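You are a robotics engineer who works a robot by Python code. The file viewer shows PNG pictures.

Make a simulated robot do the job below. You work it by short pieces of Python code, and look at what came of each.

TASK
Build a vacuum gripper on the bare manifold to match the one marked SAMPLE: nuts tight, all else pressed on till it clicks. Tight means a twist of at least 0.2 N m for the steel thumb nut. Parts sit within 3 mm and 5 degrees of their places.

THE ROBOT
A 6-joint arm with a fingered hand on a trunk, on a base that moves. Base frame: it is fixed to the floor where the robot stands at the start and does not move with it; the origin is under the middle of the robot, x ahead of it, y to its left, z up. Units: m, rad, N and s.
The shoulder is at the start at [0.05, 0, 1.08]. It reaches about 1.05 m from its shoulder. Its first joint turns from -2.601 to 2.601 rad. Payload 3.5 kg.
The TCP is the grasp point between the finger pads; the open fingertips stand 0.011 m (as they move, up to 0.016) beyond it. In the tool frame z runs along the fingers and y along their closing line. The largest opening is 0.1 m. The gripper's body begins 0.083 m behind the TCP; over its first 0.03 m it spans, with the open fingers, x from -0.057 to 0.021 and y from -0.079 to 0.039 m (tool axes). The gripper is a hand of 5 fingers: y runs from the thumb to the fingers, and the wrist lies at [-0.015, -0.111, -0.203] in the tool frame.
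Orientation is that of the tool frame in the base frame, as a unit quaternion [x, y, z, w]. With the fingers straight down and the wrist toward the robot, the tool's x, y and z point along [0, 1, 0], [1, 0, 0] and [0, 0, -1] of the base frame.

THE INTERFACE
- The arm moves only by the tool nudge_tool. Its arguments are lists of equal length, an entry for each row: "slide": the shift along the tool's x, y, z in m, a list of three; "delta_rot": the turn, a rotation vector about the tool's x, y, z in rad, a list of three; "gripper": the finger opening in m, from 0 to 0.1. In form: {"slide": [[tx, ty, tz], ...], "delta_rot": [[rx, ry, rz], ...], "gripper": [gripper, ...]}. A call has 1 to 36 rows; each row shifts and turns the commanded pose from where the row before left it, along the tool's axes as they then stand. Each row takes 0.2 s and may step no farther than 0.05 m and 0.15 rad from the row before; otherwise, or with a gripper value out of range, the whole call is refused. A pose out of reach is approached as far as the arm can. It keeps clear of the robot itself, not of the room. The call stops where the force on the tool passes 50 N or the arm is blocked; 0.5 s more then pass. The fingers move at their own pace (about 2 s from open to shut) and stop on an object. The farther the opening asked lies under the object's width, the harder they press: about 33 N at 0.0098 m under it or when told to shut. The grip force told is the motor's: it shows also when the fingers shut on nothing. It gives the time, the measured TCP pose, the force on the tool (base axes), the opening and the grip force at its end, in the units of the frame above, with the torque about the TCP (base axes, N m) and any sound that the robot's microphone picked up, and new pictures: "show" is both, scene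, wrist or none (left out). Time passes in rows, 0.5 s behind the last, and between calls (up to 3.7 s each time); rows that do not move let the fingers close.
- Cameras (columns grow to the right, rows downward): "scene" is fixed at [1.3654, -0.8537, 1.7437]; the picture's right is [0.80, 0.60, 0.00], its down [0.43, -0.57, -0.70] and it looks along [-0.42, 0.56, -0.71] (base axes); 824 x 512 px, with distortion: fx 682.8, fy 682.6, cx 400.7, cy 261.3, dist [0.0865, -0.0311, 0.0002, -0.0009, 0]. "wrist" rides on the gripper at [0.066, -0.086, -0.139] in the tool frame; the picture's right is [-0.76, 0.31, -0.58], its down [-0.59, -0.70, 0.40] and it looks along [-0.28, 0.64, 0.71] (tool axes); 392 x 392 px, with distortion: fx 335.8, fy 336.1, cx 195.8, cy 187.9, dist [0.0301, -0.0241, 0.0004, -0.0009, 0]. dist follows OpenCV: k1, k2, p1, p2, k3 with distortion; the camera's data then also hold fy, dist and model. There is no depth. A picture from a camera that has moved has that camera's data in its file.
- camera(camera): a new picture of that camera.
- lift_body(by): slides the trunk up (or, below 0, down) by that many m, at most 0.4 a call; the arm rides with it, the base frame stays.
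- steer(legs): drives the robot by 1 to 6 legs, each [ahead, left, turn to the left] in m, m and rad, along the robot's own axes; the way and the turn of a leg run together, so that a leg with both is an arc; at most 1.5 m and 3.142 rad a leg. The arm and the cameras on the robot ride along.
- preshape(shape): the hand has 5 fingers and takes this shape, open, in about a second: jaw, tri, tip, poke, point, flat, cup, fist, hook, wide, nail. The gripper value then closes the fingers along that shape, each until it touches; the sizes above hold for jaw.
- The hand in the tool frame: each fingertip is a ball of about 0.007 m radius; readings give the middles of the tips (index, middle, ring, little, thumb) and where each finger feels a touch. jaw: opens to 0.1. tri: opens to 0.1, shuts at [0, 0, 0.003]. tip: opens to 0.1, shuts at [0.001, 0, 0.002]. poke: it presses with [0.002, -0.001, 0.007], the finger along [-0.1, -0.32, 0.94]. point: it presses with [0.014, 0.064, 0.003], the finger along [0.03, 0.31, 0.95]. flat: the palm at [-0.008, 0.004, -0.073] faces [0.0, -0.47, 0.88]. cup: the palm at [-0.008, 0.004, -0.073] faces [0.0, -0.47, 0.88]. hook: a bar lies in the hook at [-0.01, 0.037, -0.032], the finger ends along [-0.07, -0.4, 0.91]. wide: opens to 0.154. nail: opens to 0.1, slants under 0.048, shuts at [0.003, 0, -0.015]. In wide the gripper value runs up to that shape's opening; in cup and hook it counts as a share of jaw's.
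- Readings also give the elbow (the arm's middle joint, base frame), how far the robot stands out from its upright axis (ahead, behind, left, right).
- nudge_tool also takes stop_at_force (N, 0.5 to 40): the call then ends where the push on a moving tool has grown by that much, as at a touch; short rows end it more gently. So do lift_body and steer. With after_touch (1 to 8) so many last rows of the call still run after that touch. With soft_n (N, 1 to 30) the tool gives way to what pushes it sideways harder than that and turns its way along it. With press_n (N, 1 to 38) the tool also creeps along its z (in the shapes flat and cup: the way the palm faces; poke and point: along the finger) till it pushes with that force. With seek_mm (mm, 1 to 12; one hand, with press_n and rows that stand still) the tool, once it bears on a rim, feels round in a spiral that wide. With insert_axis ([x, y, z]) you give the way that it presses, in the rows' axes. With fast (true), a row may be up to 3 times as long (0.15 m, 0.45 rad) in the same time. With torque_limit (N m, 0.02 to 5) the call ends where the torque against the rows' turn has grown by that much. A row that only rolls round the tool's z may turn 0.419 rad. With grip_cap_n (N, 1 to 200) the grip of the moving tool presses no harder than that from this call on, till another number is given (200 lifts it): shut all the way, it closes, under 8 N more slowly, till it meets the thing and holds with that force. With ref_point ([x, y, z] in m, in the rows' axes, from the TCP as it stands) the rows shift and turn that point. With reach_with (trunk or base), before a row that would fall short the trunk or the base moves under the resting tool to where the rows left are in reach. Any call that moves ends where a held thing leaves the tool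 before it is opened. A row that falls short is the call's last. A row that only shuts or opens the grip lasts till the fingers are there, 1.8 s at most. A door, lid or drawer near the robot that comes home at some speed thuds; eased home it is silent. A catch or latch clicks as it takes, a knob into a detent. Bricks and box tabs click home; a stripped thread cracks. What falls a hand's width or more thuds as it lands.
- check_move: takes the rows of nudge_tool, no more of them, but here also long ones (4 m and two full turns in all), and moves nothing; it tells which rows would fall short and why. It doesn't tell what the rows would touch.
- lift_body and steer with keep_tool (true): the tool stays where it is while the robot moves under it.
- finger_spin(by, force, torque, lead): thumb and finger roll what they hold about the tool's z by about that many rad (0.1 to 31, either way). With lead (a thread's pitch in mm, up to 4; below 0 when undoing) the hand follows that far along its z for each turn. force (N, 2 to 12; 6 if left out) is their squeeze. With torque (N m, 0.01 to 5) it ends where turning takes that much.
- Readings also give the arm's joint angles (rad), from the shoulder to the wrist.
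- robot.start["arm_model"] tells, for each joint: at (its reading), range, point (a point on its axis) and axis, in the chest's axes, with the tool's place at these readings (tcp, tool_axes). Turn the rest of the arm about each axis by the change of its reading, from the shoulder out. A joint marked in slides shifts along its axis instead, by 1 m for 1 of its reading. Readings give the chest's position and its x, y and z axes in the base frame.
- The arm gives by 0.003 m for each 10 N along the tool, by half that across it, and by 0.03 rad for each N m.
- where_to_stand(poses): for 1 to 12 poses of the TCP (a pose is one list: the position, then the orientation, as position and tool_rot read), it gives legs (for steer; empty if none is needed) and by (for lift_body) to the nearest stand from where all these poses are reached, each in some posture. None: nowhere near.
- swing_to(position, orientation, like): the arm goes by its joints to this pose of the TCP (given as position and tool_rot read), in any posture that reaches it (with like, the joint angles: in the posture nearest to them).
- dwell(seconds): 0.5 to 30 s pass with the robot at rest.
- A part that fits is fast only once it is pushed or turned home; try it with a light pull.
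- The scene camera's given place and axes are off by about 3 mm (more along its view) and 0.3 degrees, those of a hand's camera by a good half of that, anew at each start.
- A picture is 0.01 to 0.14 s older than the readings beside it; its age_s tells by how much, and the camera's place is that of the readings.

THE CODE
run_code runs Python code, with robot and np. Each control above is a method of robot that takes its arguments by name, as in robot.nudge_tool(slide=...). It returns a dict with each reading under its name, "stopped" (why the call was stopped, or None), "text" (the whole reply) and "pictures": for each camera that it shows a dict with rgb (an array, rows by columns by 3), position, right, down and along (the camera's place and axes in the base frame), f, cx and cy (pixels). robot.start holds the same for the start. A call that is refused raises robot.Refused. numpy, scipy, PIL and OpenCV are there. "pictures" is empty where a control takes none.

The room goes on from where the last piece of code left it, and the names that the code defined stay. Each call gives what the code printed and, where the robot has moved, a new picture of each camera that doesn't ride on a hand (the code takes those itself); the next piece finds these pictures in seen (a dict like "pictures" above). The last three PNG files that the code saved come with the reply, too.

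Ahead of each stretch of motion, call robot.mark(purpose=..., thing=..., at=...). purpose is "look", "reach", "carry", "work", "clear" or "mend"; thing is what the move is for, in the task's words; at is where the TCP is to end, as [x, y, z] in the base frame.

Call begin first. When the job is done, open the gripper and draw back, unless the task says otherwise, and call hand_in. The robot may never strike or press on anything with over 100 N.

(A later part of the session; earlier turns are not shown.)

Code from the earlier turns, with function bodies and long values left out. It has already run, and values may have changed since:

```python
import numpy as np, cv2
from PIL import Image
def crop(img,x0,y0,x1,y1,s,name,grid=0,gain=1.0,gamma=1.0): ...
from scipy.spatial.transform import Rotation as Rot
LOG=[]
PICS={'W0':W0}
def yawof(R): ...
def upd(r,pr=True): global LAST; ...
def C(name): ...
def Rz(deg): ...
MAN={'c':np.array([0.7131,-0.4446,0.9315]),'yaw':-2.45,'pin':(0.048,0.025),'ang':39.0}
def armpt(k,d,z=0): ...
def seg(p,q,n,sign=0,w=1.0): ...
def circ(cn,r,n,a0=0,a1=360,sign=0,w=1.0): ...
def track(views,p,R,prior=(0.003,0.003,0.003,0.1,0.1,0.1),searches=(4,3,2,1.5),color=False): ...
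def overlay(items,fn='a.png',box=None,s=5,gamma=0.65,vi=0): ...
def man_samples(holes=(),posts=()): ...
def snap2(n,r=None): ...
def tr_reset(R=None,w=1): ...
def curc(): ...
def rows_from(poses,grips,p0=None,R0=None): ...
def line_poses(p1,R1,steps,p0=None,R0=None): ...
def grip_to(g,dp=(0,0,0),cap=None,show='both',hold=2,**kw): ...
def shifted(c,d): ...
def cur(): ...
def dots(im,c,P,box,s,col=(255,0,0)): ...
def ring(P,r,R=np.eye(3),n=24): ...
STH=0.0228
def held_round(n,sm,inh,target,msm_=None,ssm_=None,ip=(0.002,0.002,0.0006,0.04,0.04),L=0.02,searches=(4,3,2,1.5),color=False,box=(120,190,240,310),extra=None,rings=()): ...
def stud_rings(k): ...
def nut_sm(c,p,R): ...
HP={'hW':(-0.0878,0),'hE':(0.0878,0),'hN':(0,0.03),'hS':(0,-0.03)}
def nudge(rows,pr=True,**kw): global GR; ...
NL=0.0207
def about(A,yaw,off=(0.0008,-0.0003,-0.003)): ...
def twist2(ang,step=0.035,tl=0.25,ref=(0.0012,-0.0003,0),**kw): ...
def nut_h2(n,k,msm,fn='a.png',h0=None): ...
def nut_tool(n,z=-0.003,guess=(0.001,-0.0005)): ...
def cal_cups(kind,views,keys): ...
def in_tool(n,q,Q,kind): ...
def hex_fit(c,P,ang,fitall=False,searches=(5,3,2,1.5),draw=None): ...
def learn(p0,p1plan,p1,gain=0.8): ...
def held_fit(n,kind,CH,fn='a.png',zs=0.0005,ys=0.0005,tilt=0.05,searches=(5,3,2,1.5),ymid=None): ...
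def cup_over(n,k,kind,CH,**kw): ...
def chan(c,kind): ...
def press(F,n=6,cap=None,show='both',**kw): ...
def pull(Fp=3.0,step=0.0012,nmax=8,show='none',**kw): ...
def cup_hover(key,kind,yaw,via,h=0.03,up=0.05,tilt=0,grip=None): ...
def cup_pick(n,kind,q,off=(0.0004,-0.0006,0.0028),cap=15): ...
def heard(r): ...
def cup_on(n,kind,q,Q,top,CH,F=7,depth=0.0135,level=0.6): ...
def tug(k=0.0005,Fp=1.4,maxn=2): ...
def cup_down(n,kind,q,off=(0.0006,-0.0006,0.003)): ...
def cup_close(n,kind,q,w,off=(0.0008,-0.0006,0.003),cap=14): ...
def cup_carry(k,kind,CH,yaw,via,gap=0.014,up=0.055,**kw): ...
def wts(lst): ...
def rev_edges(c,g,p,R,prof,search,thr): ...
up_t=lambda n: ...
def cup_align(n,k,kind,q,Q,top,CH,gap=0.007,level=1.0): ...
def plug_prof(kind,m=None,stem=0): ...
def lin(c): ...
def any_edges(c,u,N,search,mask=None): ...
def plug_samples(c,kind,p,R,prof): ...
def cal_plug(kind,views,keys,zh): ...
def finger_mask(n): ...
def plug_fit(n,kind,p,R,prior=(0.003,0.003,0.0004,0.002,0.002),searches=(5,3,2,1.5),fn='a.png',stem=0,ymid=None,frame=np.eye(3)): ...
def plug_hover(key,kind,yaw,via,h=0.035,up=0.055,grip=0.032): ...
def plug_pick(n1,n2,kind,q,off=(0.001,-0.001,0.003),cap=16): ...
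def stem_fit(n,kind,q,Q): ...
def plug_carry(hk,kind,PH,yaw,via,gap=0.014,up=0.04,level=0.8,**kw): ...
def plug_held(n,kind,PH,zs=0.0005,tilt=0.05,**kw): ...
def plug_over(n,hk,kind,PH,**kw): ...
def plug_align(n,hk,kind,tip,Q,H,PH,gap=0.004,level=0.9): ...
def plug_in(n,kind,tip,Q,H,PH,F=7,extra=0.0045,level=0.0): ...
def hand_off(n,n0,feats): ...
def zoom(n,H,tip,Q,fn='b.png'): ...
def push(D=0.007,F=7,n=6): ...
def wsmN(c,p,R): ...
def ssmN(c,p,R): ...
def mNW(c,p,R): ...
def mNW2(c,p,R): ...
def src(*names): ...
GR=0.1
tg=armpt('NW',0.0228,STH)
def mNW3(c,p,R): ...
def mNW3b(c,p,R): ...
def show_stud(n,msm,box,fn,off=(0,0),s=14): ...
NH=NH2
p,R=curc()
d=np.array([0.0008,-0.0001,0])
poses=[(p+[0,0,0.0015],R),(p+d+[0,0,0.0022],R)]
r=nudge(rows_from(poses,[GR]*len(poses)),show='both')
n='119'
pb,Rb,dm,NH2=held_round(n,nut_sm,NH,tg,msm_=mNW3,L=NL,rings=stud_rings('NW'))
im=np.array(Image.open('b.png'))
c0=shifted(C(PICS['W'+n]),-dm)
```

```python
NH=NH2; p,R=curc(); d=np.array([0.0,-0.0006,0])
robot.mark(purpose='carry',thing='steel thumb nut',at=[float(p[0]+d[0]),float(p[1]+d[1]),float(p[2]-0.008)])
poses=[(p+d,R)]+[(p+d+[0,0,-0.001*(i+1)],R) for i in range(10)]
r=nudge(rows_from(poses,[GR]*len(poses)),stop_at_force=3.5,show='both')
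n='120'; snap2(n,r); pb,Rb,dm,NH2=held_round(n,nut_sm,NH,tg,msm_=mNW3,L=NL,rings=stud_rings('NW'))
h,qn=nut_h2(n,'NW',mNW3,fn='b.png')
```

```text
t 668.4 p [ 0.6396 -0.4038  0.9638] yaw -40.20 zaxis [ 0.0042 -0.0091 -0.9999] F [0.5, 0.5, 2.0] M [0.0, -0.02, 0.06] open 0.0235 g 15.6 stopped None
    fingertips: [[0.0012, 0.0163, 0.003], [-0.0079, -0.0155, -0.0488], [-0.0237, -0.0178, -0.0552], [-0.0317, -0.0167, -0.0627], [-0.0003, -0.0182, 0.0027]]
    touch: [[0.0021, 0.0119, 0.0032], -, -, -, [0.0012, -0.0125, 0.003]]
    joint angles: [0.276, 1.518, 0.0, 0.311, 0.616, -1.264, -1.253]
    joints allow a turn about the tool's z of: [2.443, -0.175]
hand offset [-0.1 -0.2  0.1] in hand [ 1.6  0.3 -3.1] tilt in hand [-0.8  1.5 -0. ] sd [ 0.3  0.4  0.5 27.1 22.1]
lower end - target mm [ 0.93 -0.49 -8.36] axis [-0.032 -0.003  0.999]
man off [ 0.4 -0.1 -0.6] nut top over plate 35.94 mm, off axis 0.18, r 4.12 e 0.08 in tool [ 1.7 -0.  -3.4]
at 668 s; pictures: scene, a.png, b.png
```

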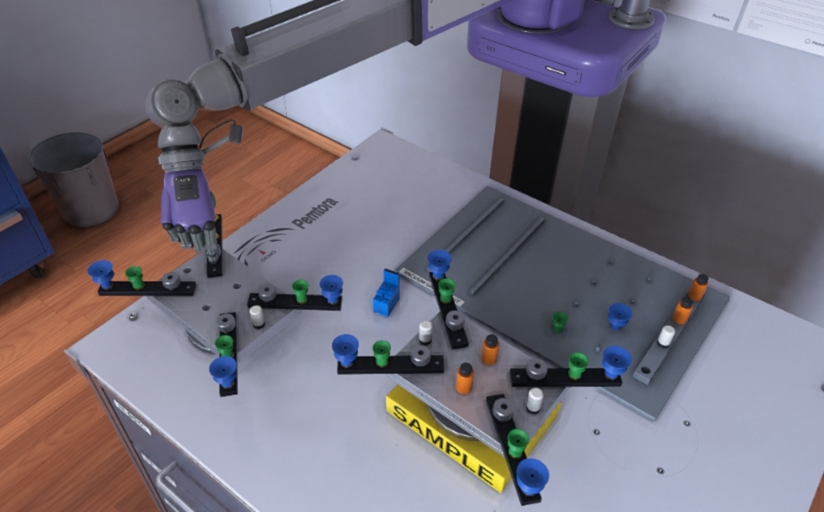

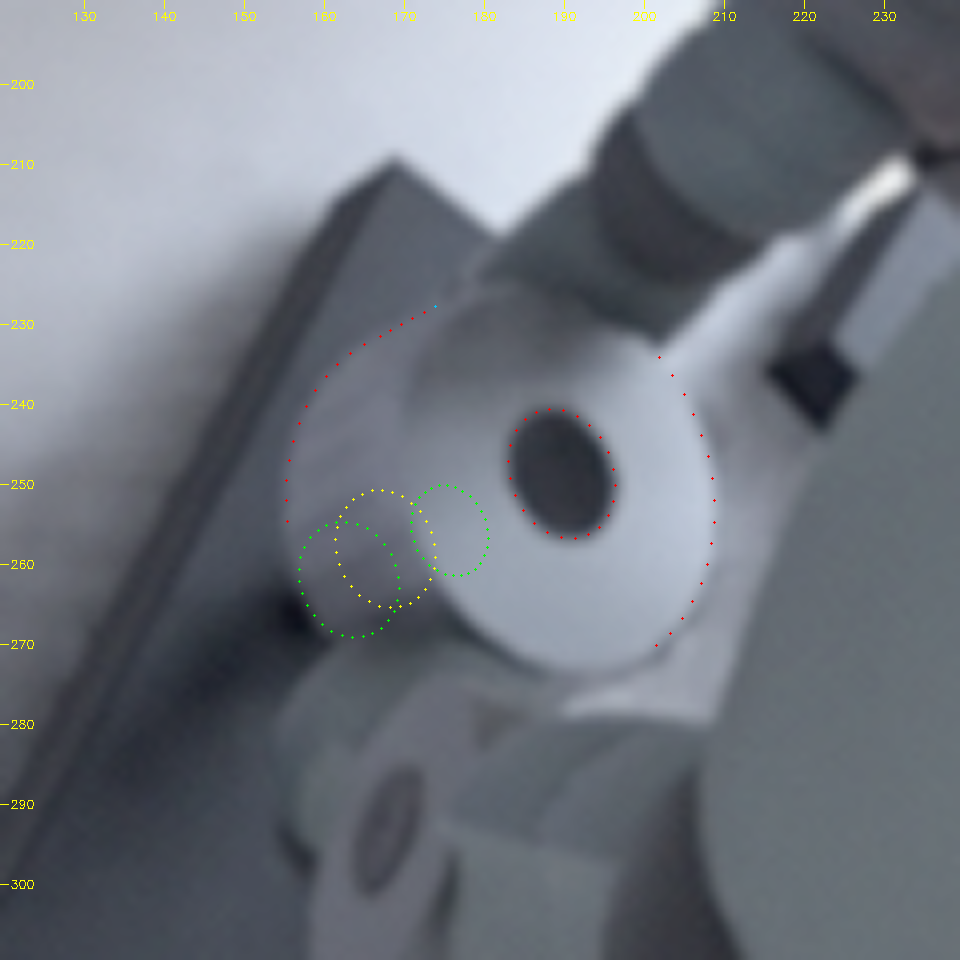

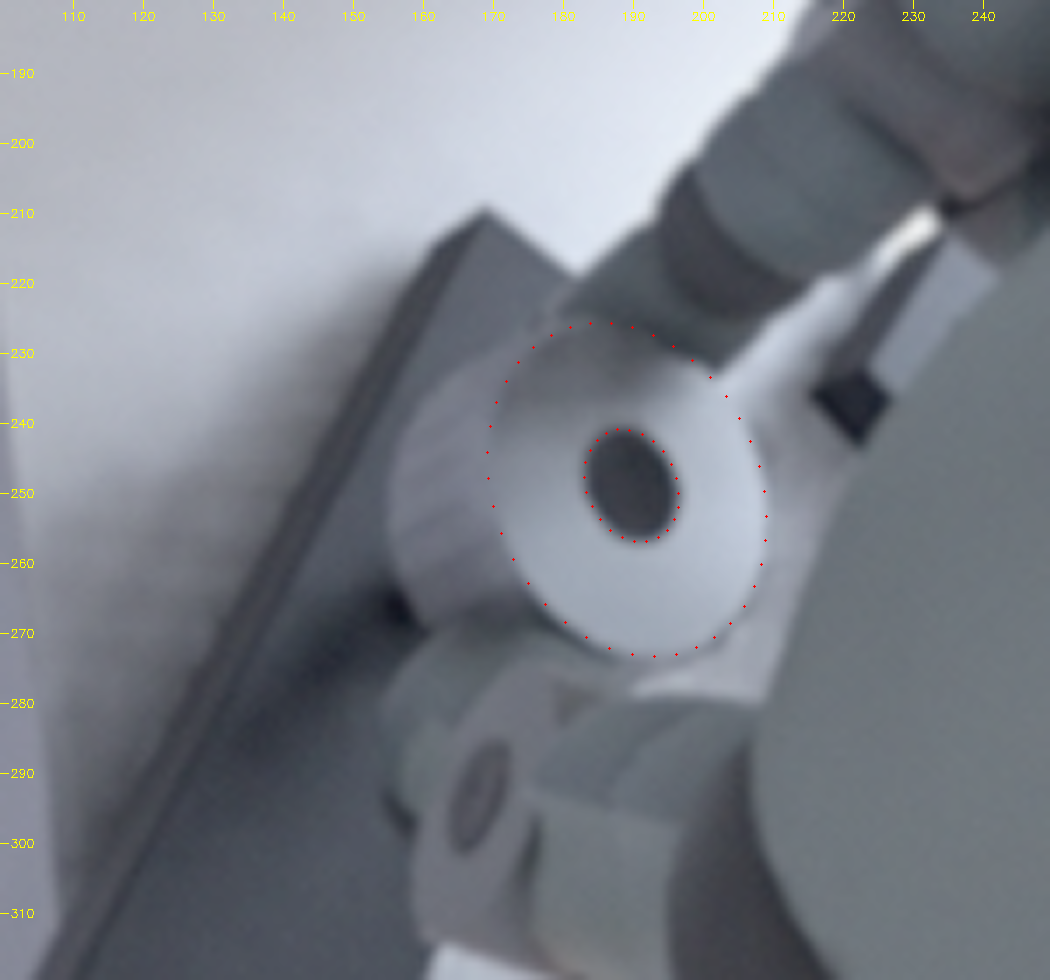

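```python
p,R=cur(); robot.mark(purpose='work',thing='steel thumb nut',at=[float(p[0]),float(p[1]),float(p[2]-0.005)])
r=grip_to(0.031,dp=R@[0.0005,0.0002,-0.0005],hold=1)
n='121'; snap2(n,r); h,qn=nut_h2(n,'NW',mNW3,fn='b.png'); nut_tool(n,z=qn[2])
```

```text
t 670.3 p [ 0.6407 -0.4041  0.9619] yaw -40.20 zaxis [ 0.0042 -0.0091 -0.9999] F [-0.3, 0.1, 0.6] M [0.01, -0.01, 0.04] open 0.034 g 0.0 stopped None
    mean force: [0.1, 0.05, -0.04]
    fingertips: [[0.0, 0.022, 0.004], [-0.0088, -0.012, -0.0351], [-0.0229, -0.0175, -0.0407], [-0.0329, -0.0161, -0.0496], [-0.0003, -0.0242, 0.0024]]
    joint angles: [0.276, 1.517, 0.0, 0.311, 0.616, -1.262, -1.251]
    joints allow a turn about the tool's z of: [2.443, -0.175]
man off [ 0.7 -0.5 -1.2] nut top over plate 35.88 mm, off axis 0.21, r 4.13 e 0.09 in tool [ 1.5 -0.  -4.2]
nut in tool [ 1.49  0.   -4.21] r 4.11 e 0.11
at 670 s; pictures: scene, b.png
```

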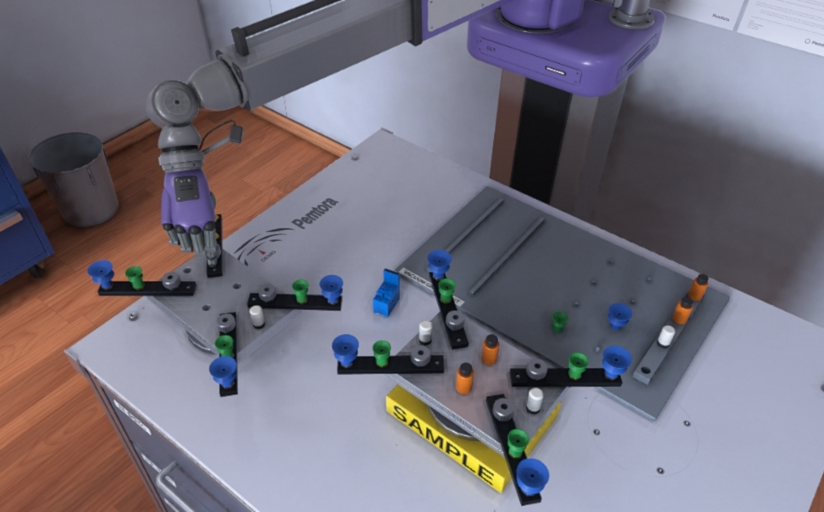

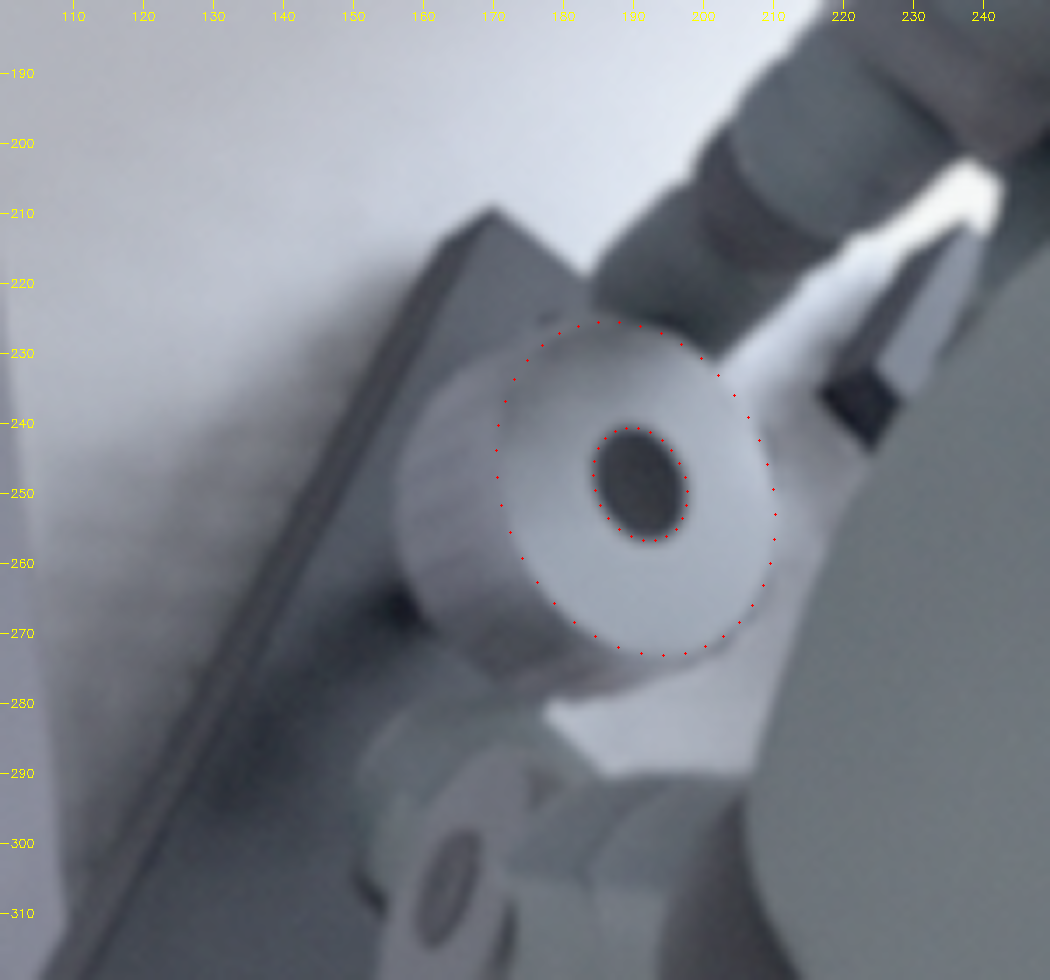

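```python
r=robot.finger_spin(by=20.3,force=6,lead=1.5); upd(r); tr_reset(); GR=r['opening']
n='122'; snap2(n); q=nut_tool(n,z=-0.004)
Image.fromarray(PICS['W'+n]['rgb']).resize((980,980),Image.BICUBIC).save('b.png')
```

```text
t 740.5 p [ 0.6377 -0.4031  0.9536] yaw -88.74 zaxis [ 0.0061 -0.0059 -1.    ] F [0.9, -1.0, 2.5] M [0.05, -0.01, -0.03] open 0.0345 g 0.1 stopped None
    mean force: [-1.71, 0.12, 2.61]
    fingertips: [[0.0013, 0.0194, 0.0035], [-0.0076, -0.0156, -0.0473], [-0.0227, -0.0195, -0.0549], [-0.0317, -0.0177, -0.064], [-0.0027, -0.0231, 0.0017]]
    touch: [-, -, -, -, [-0.005, -0.0248, 0.0114]]
    joint angles: [0.195, 1.499, 0.0, 0.246, 0.171, -0.866, -0.276]
    fingers rolled: 20.316
    strokes: 30
nut in tool [ 0.65  2.41 -4.  ] r 4.31 e 0.27
at 740 s; pictures: scene, b.png
```

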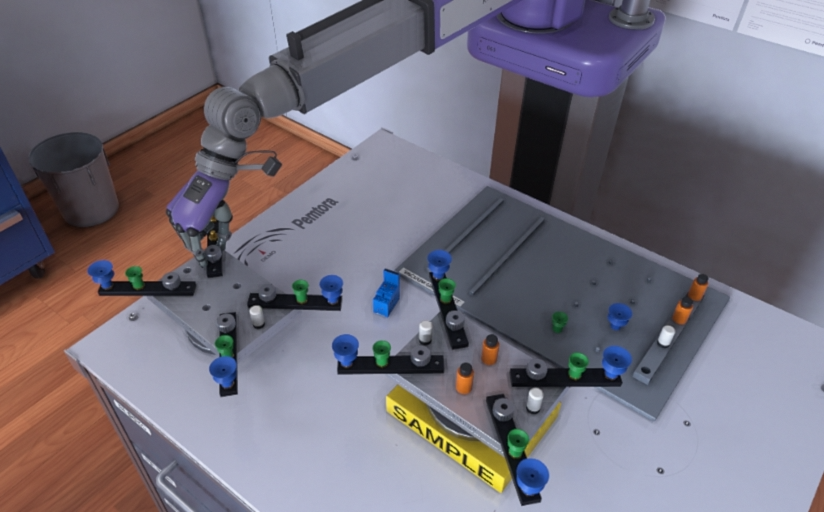

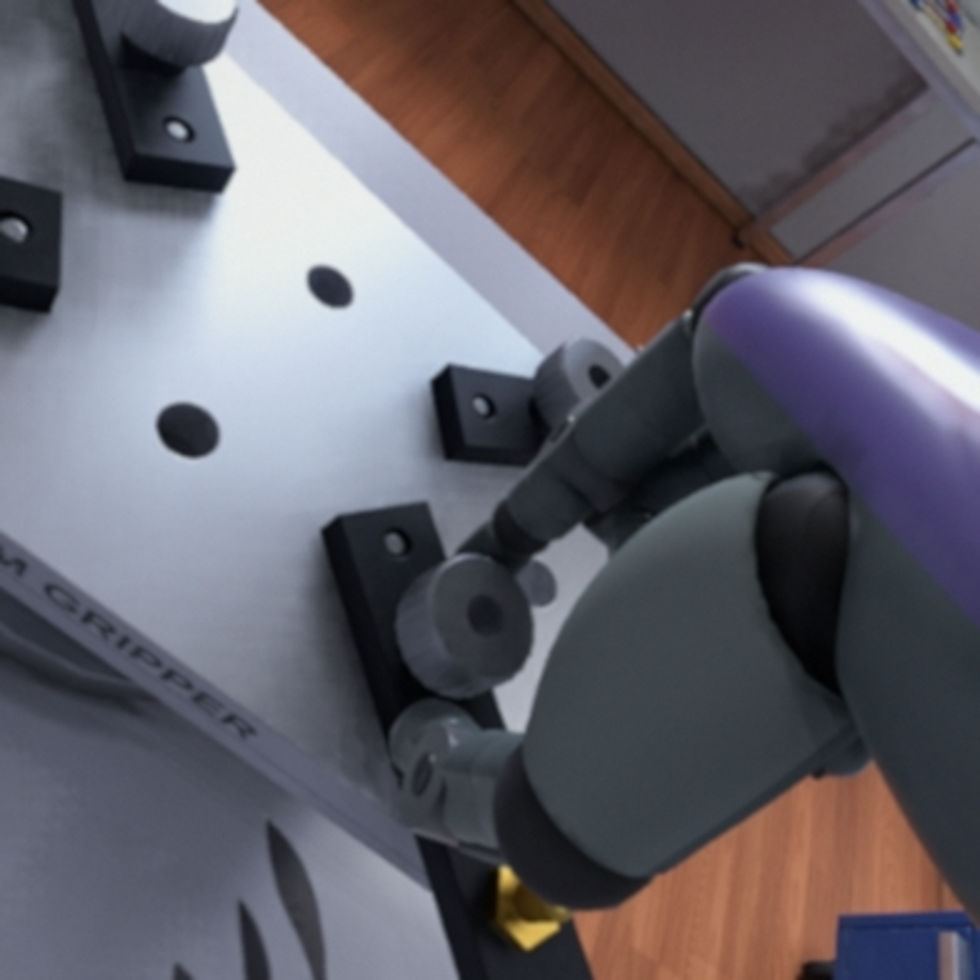

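```python
def mNW4(c,p,R):
    return man_samples(['hN','hS'])(c,p,R)+seg((-0.07,0.07,0),(0.0,0.07,0),16,w=0.6)+seg((-0.04,-0.07,0),(0.05,-0.07,0),12,w=0.5)+circ((*HP['hW'],0),0.0064,12,150,330,sign=1,w=0.4)
h,qn=nut_h2('122','NW',mNW4,fn='a.png')
c=C(PICS['W122']); o=track([(c,mNW4)],MAN['c'],Rz(MAN['yaw']),prior=(0.002,0.002,0.0005,0.0005,0.0005,0.01)); overlay([o],'b.png'); print(o[0]-MAN['c'],np.degrees(np.arctan2(o[1][1,0],o[1][0,0]))-MAN['yaw'])
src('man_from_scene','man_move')
for e in LOG:
    if 'fingers rolled' in e['text']: print(e['clock'],e['position'],e['opening'],e['stopped'],[l for l in e['text'].split('\n') if 'roll' in l or 'strokes' in l])
```

```text
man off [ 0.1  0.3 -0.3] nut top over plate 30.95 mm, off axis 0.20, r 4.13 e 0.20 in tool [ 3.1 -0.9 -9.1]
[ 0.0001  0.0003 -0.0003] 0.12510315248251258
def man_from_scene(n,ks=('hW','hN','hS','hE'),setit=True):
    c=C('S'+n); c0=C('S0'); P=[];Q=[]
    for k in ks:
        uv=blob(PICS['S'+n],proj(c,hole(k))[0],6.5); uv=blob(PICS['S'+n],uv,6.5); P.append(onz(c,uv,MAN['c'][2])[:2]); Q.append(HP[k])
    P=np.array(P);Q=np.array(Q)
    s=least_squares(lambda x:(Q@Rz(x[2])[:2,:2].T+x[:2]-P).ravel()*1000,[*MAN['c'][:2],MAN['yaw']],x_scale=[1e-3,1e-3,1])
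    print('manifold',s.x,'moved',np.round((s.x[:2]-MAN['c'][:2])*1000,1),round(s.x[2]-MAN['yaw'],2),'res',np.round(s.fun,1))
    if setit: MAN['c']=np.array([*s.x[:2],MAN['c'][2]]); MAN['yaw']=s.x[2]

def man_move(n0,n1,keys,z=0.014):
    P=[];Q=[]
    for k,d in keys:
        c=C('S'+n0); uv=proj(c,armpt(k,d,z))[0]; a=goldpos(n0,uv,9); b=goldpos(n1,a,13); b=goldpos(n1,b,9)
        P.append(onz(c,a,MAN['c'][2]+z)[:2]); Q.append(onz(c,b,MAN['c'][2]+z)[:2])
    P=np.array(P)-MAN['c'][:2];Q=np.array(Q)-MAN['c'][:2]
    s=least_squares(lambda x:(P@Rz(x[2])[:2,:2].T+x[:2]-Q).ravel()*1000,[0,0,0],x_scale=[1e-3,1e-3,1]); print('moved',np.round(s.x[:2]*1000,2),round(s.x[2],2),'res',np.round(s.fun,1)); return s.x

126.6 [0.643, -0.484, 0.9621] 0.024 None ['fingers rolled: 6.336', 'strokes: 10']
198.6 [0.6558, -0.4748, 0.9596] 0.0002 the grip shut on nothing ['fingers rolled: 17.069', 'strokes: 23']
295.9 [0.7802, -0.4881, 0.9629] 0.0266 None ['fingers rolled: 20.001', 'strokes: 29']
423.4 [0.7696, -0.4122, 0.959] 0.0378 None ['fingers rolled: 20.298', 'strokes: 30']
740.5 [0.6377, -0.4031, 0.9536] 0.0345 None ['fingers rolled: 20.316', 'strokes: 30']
at 740 s; pictures: a.png, b.png
```

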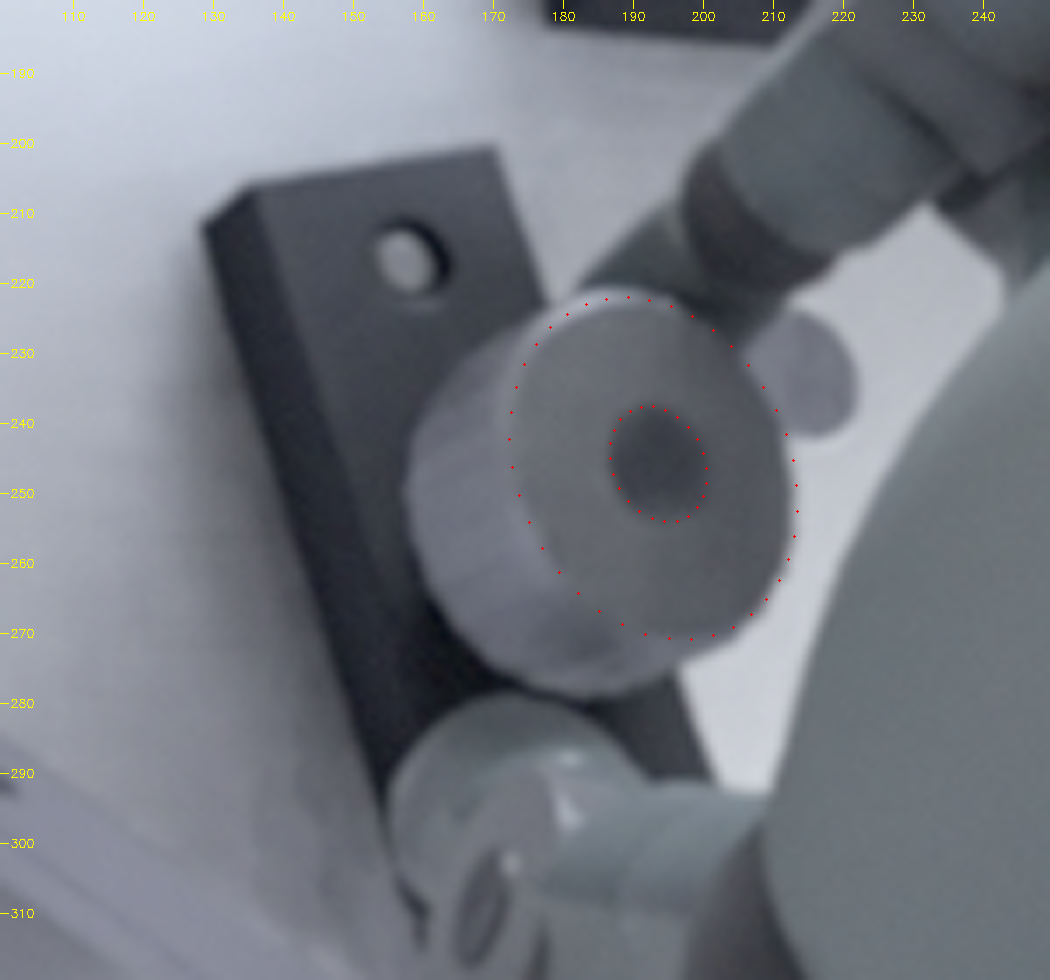

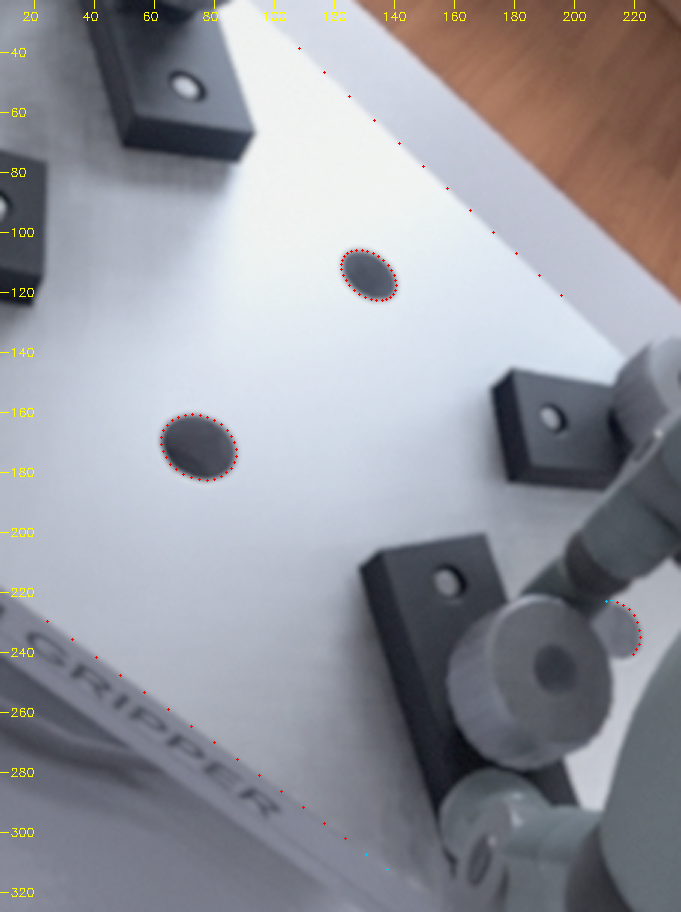

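```python
p,R=cur(); A=p+R@qn; print(A, armpt('NW',0.0228,0.031))
robot.mark(purpose='work',thing='steel thumb nut',at=list(map(float,A-[0,0,0.0035])))
p1,R1=about(A,-91,off=(0.0015,-0.0003,-0.0038))
poses=line_poses(p1,R1,np.ones(2))
r=nudge(rows_from(poses,[0.034]*2),show='both')
n='123'; snap2(n,r); h,qn=nut_h2(n,'NW',mNW4,fn='a.png'); nut_tool(n,z=qn[2])
```

```text
[ 0.6408 -0.4016  0.9628] [ 0.6409 -0.402   0.9631]
t 741.5 p [ 0.6403 -0.4015  0.959 ] yaw -91.03 zaxis [-0.0019  0.006  -1.    ] F [-0.1, -1.9, -1.3] M [0.01, 0.02, -0.02] open 0.0318 g 0.1 stopped None
    fingertips: [[0.0002, 0.0192, 0.0034], [-0.0076, -0.0156, -0.0473], [-0.0227, -0.0195, -0.0549], [-0.0317, -0.0177, -0.064], [-0.0039, -0.0195, 0.002]]
    touch: [[0.0005, 0.0125, 0.0032], -, -, -, -]
    joint angles: [0.185, 1.508, 0.0, 0.244, 0.124, -0.876, -0.208]
    joints allow a turn about the tool's z of: [1.571, -1.047]
man off [0.2 0.4 0.1] nut top over plate 30.89 mm, off axis 0.22, r 4.10 e 0.20 in tool [ 1.5 -0.  -3.8]
nut in tool [ 1.49 -0.02 -3.85] r 4.20 e 0.20
at 741 s; pictures: scene, a.png
```

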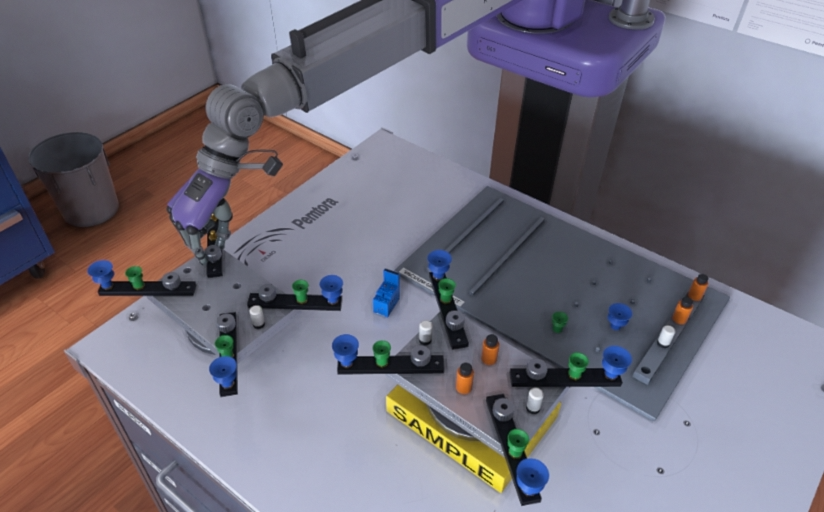

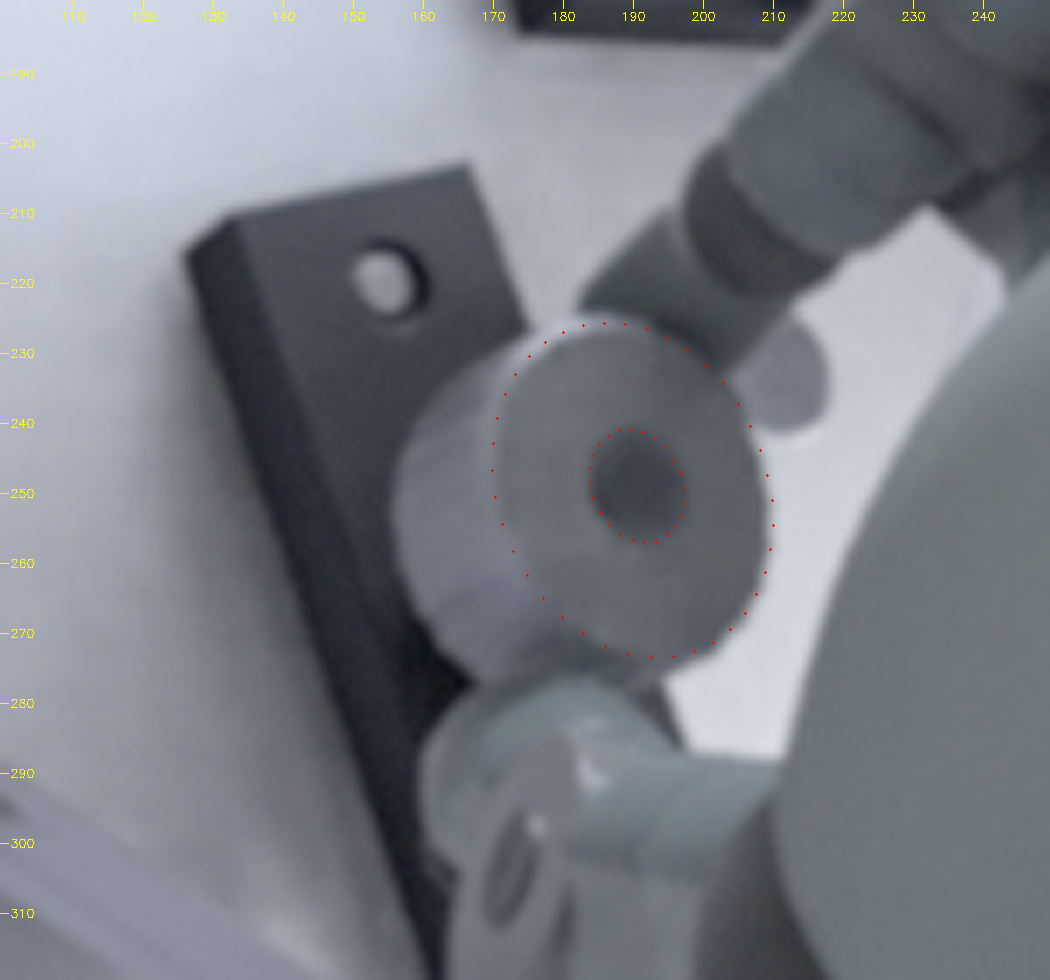

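```python
for e in LOG:
    if 290<e['clock']<330 or 420<e['clock']<445:
        ft=e['fingertips']; print(e['clock'],e['position'],'yaw %.1f'%yawof(Rot.from_quat(e['tool_rot']).as_matrix()),'F',e['ft_force'],'M',e['moment'],'o',e['opening'],'g',e['grasp_force'],'idx',ft[0],'th',ft[4],(e['stopped'] or '')[:50])
```

```text
295.9 [0.7802, -0.4881, 0.9629] yaw -101.0 F [0.2, -0.5, 0.8] M [-0.02, 0.0, 0.02] o 0.0266 g 0.1 idx [0.0004, 0.0219, 0.0039] th [0.0004, -0.0218, 0.0031] 
299.2 [0.7789, -0.49, 0.9604] yaw 0.0 F [0.5, 0.6, -0.6] M [0.01, 0.0, 0.04] o 0.0293 g 0.0 idx [-0.0002, 0.0239, 0.004] th [-0.0001, -0.0247, 0.0027] 
301.1 [0.7762, -0.4886, 0.9599] yaw -0.2 F [-2.3, -1.3, -0.1] M [-0.03, -0.03, -0.04] o 0.0221 g 24.0 idx [0.0016, 0.0175, 0.0028] th [0.0004, -0.016, 0.0022] 
305.2 [0.7795, -0.4852, 0.9582] yaw -27.1 F [14.2, 0.9, 0.4] M [-0.1, -0.07, -0.02] o 0.0216 g 24.3 idx [0.0013, 0.0149, 0.0024] th [0.0139, -0.0067, -0.0024] stopped in row 13: the torque grew by the amount a
308.2 [0.7778, -0.487, 0.9597] yaw -27.2 F [-0.5, -0.2, -0.2] M [0.04, -0.02, -0.02] o 0.0387 g 0.1 idx [-0.0004, 0.0249, 0.0037] th [0.0001, -0.0254, 0.0029] 
309.9 [0.7655, -0.495, 0.9588] yaw -36.3 F [-0.3, 0.5, -1.1] M [0.02, -0.05, 0.02] o 0.0338 g 0.1 idx [-0.0002, 0.0236, 0.0043] th [0.0003, -0.0236, 0.0033] 
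310.8 [0.7669, -0.4922, 0.9601] yaw -41.2 F [0.3, 0.1, -0.5] M [0.0, 0.01, 0.01] o 0.0356 g 0.1 idx [-0.0002, 0.0236, 0.0043] th [0.0002, -0.0245, 0.0034] 
313.7 [0.7668, -0.4918, 0.96] yaw -41.2 F [-1.0, -1.6, -0.4] M [-0.04, -0.02, -0.05] o 0.0184 g 28.9 idx [0.0007, 0.016, 0.0034] th [0.0004, -0.0171, 0.0023] 
318.1 [0.7668, -0.4905, 0.96] yaw -81.3 F [-3.4, 0.2, 0.6] M [-0.01, -0.02, 0.07] o 0.0184 g 29.1 idx [-0.0002, 0.0154, 0.0024] th [0.0004, -0.0171, 0.0023] 
323.8 [0.7664, -0.4901, 0.9599] yaw -117.1 F [-0.7, -2.2, 0.1] M [-0.02, 0.0, 0.31] o 0.0167 g 29.1 idx [0.0012, 0.0155, 0.0026] th [0.0011, -0.0183, 0.002] stopped in row 19: the torque grew by the amount a
326.2 [0.7665, -0.4907, 0.9603] yaw -117.4 F [0.2, 0.7, -0.1] M [0.03, -0.01, 0.01] o 0.039 g 0.0 idx [-0.0003, 0.0248, 0.004] th [-0.0004, -0.0272, 0.0024] 
423.4 [0.7696, -0.4122, 0.959] yaw -107.2 F [-0.4, 0.1, 0.1] M [-0.03, -0.02, 0.0] o 0.0378 g 0.1 idx [0.0014, 0.0233, 0.0042] th [0.0004, -0.0251, 0.0033] 
424.3 [0.7717, -0.4106, 0.9605] yaw -109.2 F [0.9, 1.8, 0.2] M [-0.04, -0.01, -0.03] o 0.0319 g 0.1 idx [0.0008, 0.0167, 0.0033] th [0.0008, -0.019, 0.0027] 
425.9 [0.7715, -0.4107, 0.9606] yaw -109.2 F [1.0, 1.6, -0.3] M [0.03, 0.03, -0.06] o 0.0234 g 29.3 idx [0.0006, 0.0159, 0.0031] th [0.0015, -0.0186, 0.0021] 
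430.6 [0.7717, -0.4101, 0.9606] yaw -135.0 F [-0.6, 4.1, 0.3] M [0.0, -0.02, 0.29] o 0.0229 g 29.1 idx [0.0019, 0.0163, 0.0024] th [-0.0002, -0.0179, 0.0024] stopped in row 14: the torque grew by the amount a
432.1 [0.7711, -0.4115, 0.9595] yaw -135.4 F [-0.5, -0.5, 1.0] M [-0.04, 0.02, 0.01] o 0.0345 g 0.1 idx [0.0001, 0.0269, 0.0038] th [-0.0001, -0.0264, 0.0027] 
437.8 [1.1484, 0.0465, 0.9334] yaw -12.0 F [-0.4, 0.5, 0.2] M [0.0, -0.03, 0.0] o 0.032 g 0.0 idx [-0.0008, 0.0252, 0.004] th [0.0001, -0.0266, 0.0034] 
441.2 [1.146, 0.0457, 0.9045] yaw -12.0 F [-0.4, 0.1, -0.5] M [-0.02, 0.03, 0.0] o 0.0202 g 15.2 idx [0.0028, 0.014, 0.0023] th [-0.0006, -0.0175, 0.0018]
at 741 s; pictures: none, as the robot has not moved
```

```python
r=grip_to(0.039,hold=0)
n='124'; snap2(n,r); h,qn=nut_h2(n,'NW',mNW4,fn='a.png')
```

```text
t 743.9 p [ 0.6404 -0.4013  0.9591] yaw -91.03 zaxis [-0.0019  0.006  -1.    ] F [-0.2, -0.4, -1.8] M [-0.01, 0.05, -0.01] open 0.0354 g 0.2 stopped None
    mean force: [-0.07, -0.86, -0.23]
    fingertips: [[0.0002, 0.0192, 0.0034], [-0.0076, -0.0156, -0.0473], [-0.0227, -0.0195, -0.0549], [-0.0317, -0.0177, -0.064], [-0.0044, -0.0227, 0.0021]]
    touch: [[0.0003, 0.0127, 0.0038], -, -, -, -]
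    joint angles: [0.185, 1.508, 0.0, 0.244, 0.124, -0.876, -0.208]
    joints allow a turn about the tool's z of: [1.571, -1.047]
man off [0.2 0.5 0.1] nut top over plate 30.81 mm, off axis 0.22, r 4.08 e 0.22 in tool [ 1.4  0.1 -3.7]
at 744 s; pictures: scene, a.png
```

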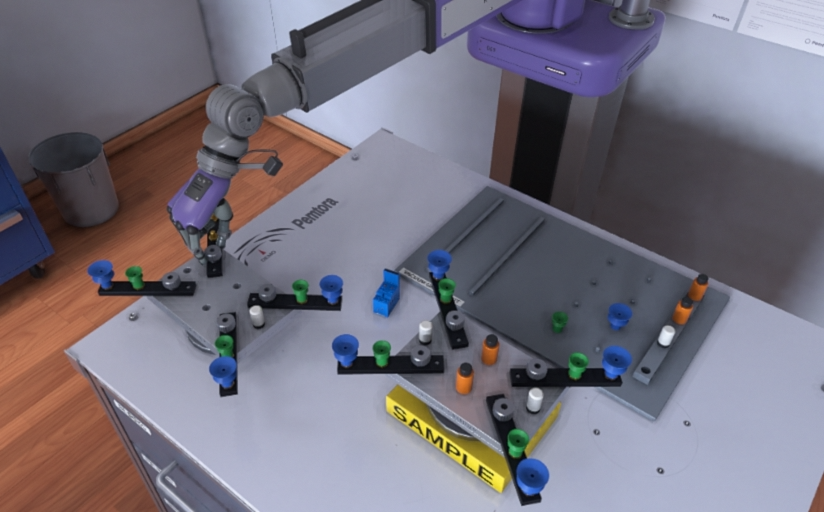

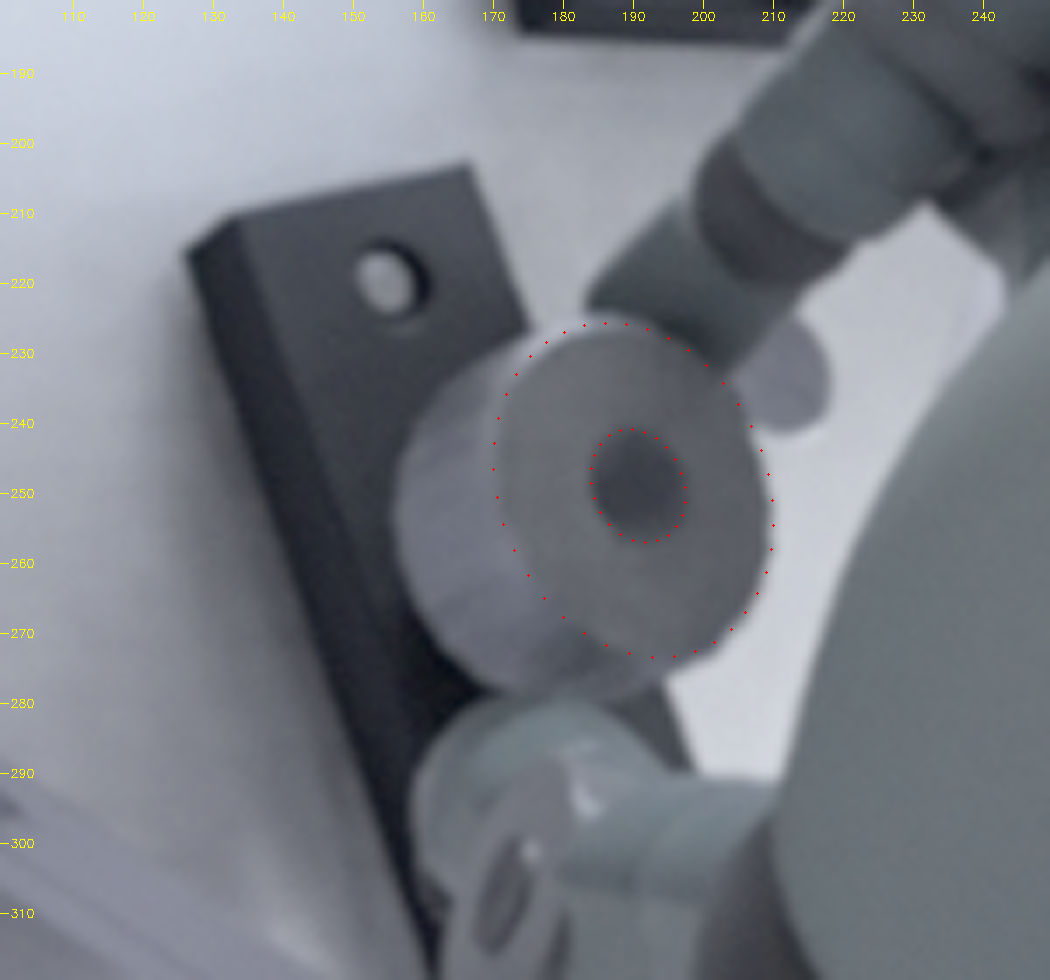

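```python
r=grip_to(0.055,hold=1)
n='125'; snap2(n,r); h,qn=nut_h2(n,'NW',mNW4,fn='a.png')
```

```text
t 745.0 p [ 0.6404 -0.4013  0.9591] yaw -91.03 zaxis [-0.0019  0.006  -1.    ] F [0.6, 0.4, -0.3] M [0.01, -0.01, 0.02] open 0.0521 g 0.1 stopped None
    mean force: [-0.13, -0.11, 0.0]
    fingertips: [[-0.0002, 0.0351, 0.0032], [-0.0088, -0.0119, -0.0318], [-0.0241, -0.017, -0.0413], [-0.0332, -0.0165, -0.0493], [0.0001, -0.0354, 0.0035]]
    joint angles: [0.185, 1.508, 0.0, 0.244, 0.124, -0.876, -0.208]
    joints allow a turn about the tool's z of: [1.571, -1.047]
man off [ 0.2  0.4 -0. ] nut top over plate 30.91 mm, off axis 0.24, r 4.10 e 0.21 in tool [ 1.4  0.2 -3.7]
at 745 s; pictures: scene, a.png
```

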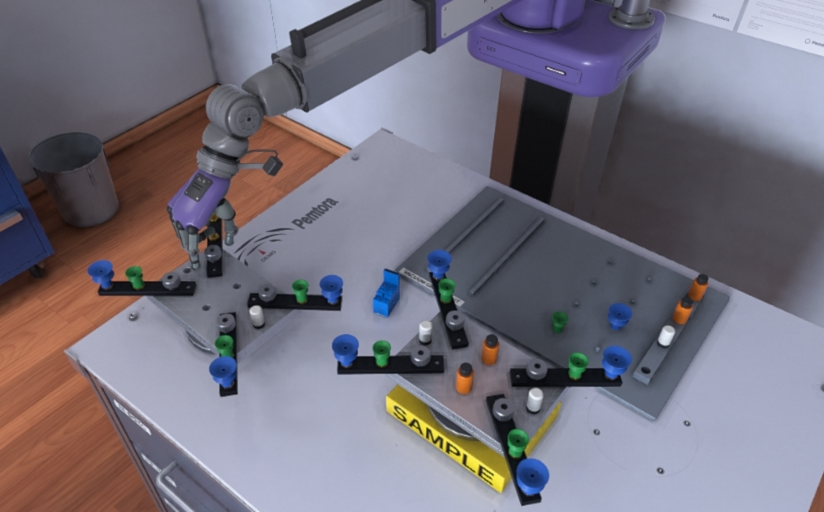

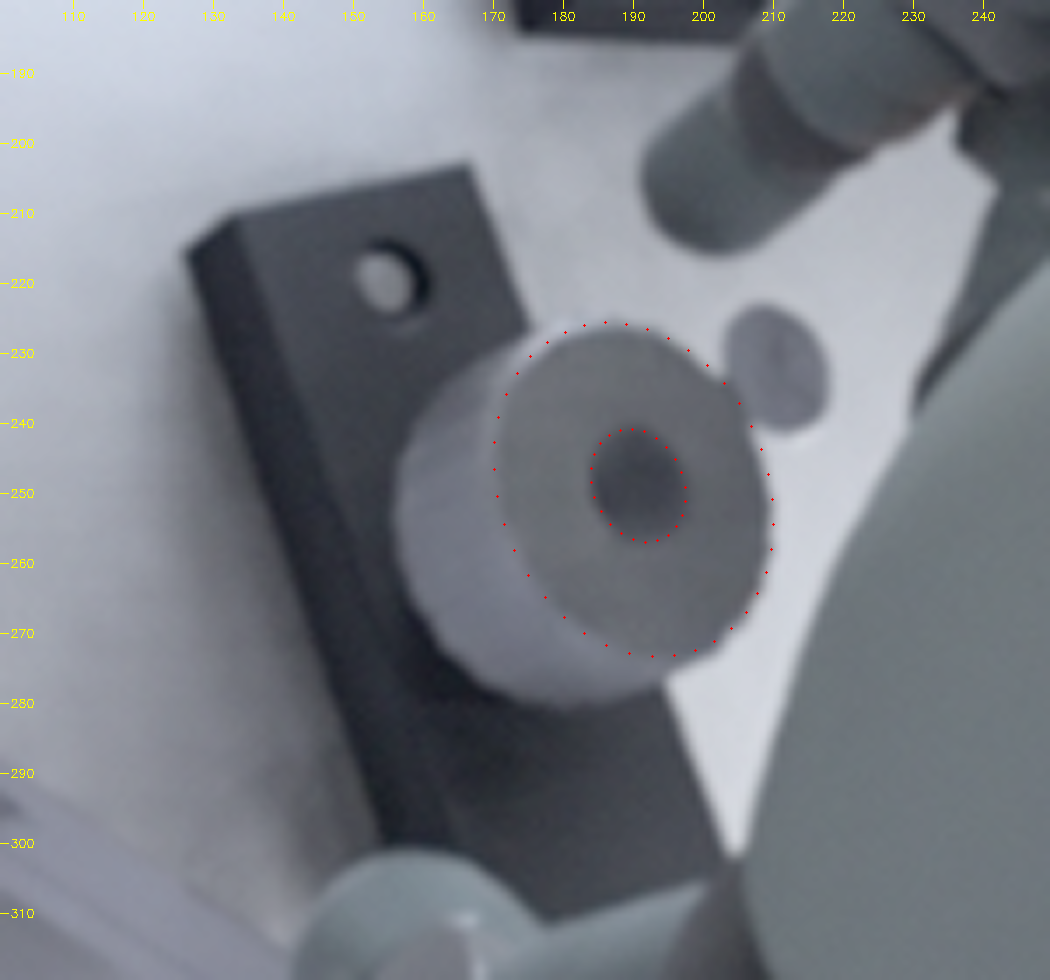

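```python
r=grip_to(0.0,cap=29,hold=5)
n='126'; snap2(n,r); q=nut_tool(n,z=-0.0037)
crop(PICS['W'+n]['rgb'],130,190,250,320,7,'a.png',10,gamma=0.6);
```

```text
t 748.2 p [ 0.6397 -0.4021  0.9592] yaw -90.80 zaxis [ 0.     0.004 -1.   ] F [2.0, -1.5, 0.3] M [0.0, -0.03, 0.09] open 0.0209 g 25.1 stopped None
    mean force: [0.26, -0.41, 0.07]
    fingertips: [[0.0, 0.0166, 0.0029], [-0.0078, -0.0155, -0.0475], [-0.0224, -0.0202, -0.0529], [-0.0323, -0.0165, -0.062], [-0.0015, -0.0178, 0.0028]]
    touch: [[0.0, 0.0122, 0.0033], -, -, -, [0.0001, -0.0127, 0.0033]]
    joint angles: [0.185, 1.508, 0.0, 0.244, 0.126, -0.876, -0.211]
    joints allow a turn about the tool's z of: [1.571, -1.047]
nut in tool [ 0.67 -0.07 -3.7 ] r 4.15 e 0.34
at 748 s; pictures: scene, a.png
```

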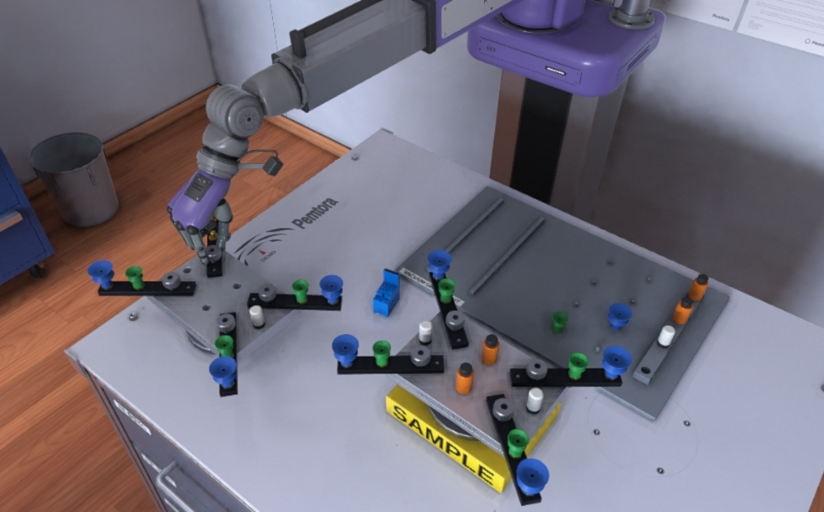

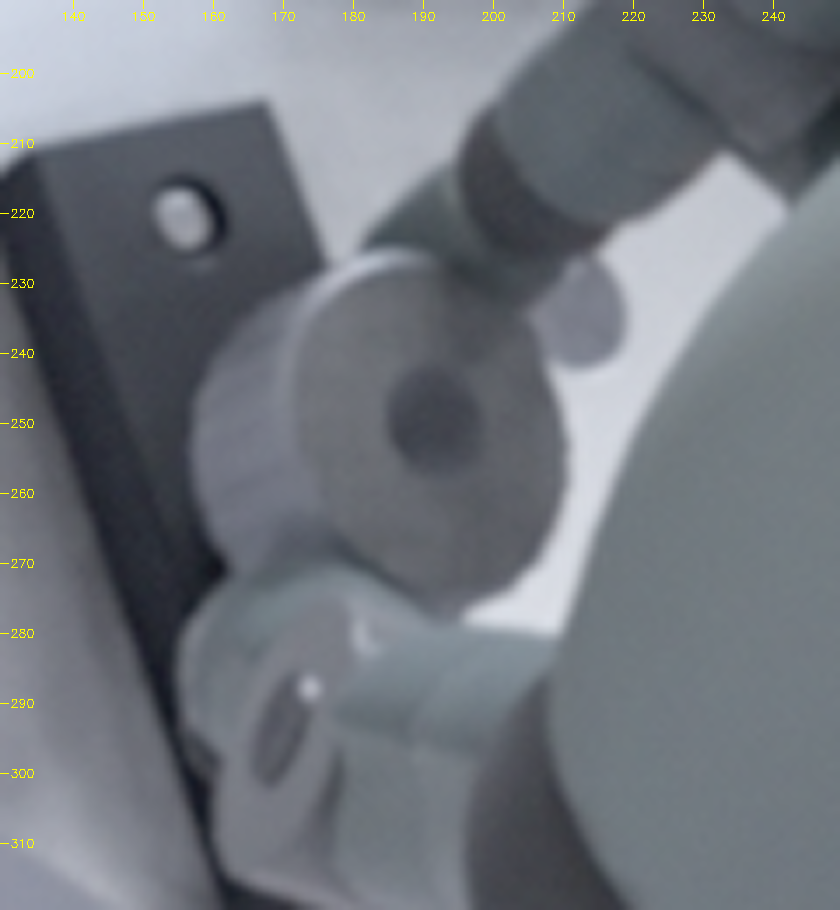

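```python
r=twist2(1.1,tl=0.23,ref=(0.0007,-0.0001,0))
n='127'; snap2(n); q=nut_tool(n,z=-0.0037)
crop(PICS['W'+n]['rgb'],100,170,250,320,6,'a.png',10,gamma=0.6);
```

```text
t 756.1 p [ 0.6363 -0.4001  0.959 ] yaw -154.42 zaxis [-0.0038 -0.0023 -1.    ] F [-2.8, 1.0, 0.0] M [0.02, 0.0, -0.03] open 0.0 g 29.1 stopped stopped in row 32: the held thing left the tool; the commanded pose is now the measured one
    fingertips: [[0.0027, -0.0009, -0.0009], [-0.009, -0.0114, -0.0425], [-0.0232, -0.0198, -0.0547], [-0.0321, -0.0172, -0.064], [-0.0045, 0.0018, -0.0025]]
    joint angles: [0.042, 1.51, 0.0, 0.279, -0.604, -1.236, 1.216]
    joints allow a turn about the tool's z of: [0.524, -2.094]
    stopped in row 32: the held thing left the tool; the commanded pose is now the measured one
nut in tool [ 1.44 -1.29 -3.7 ] r 5.09 e 0.37
at 756 s; pictures: scene, a.png
```

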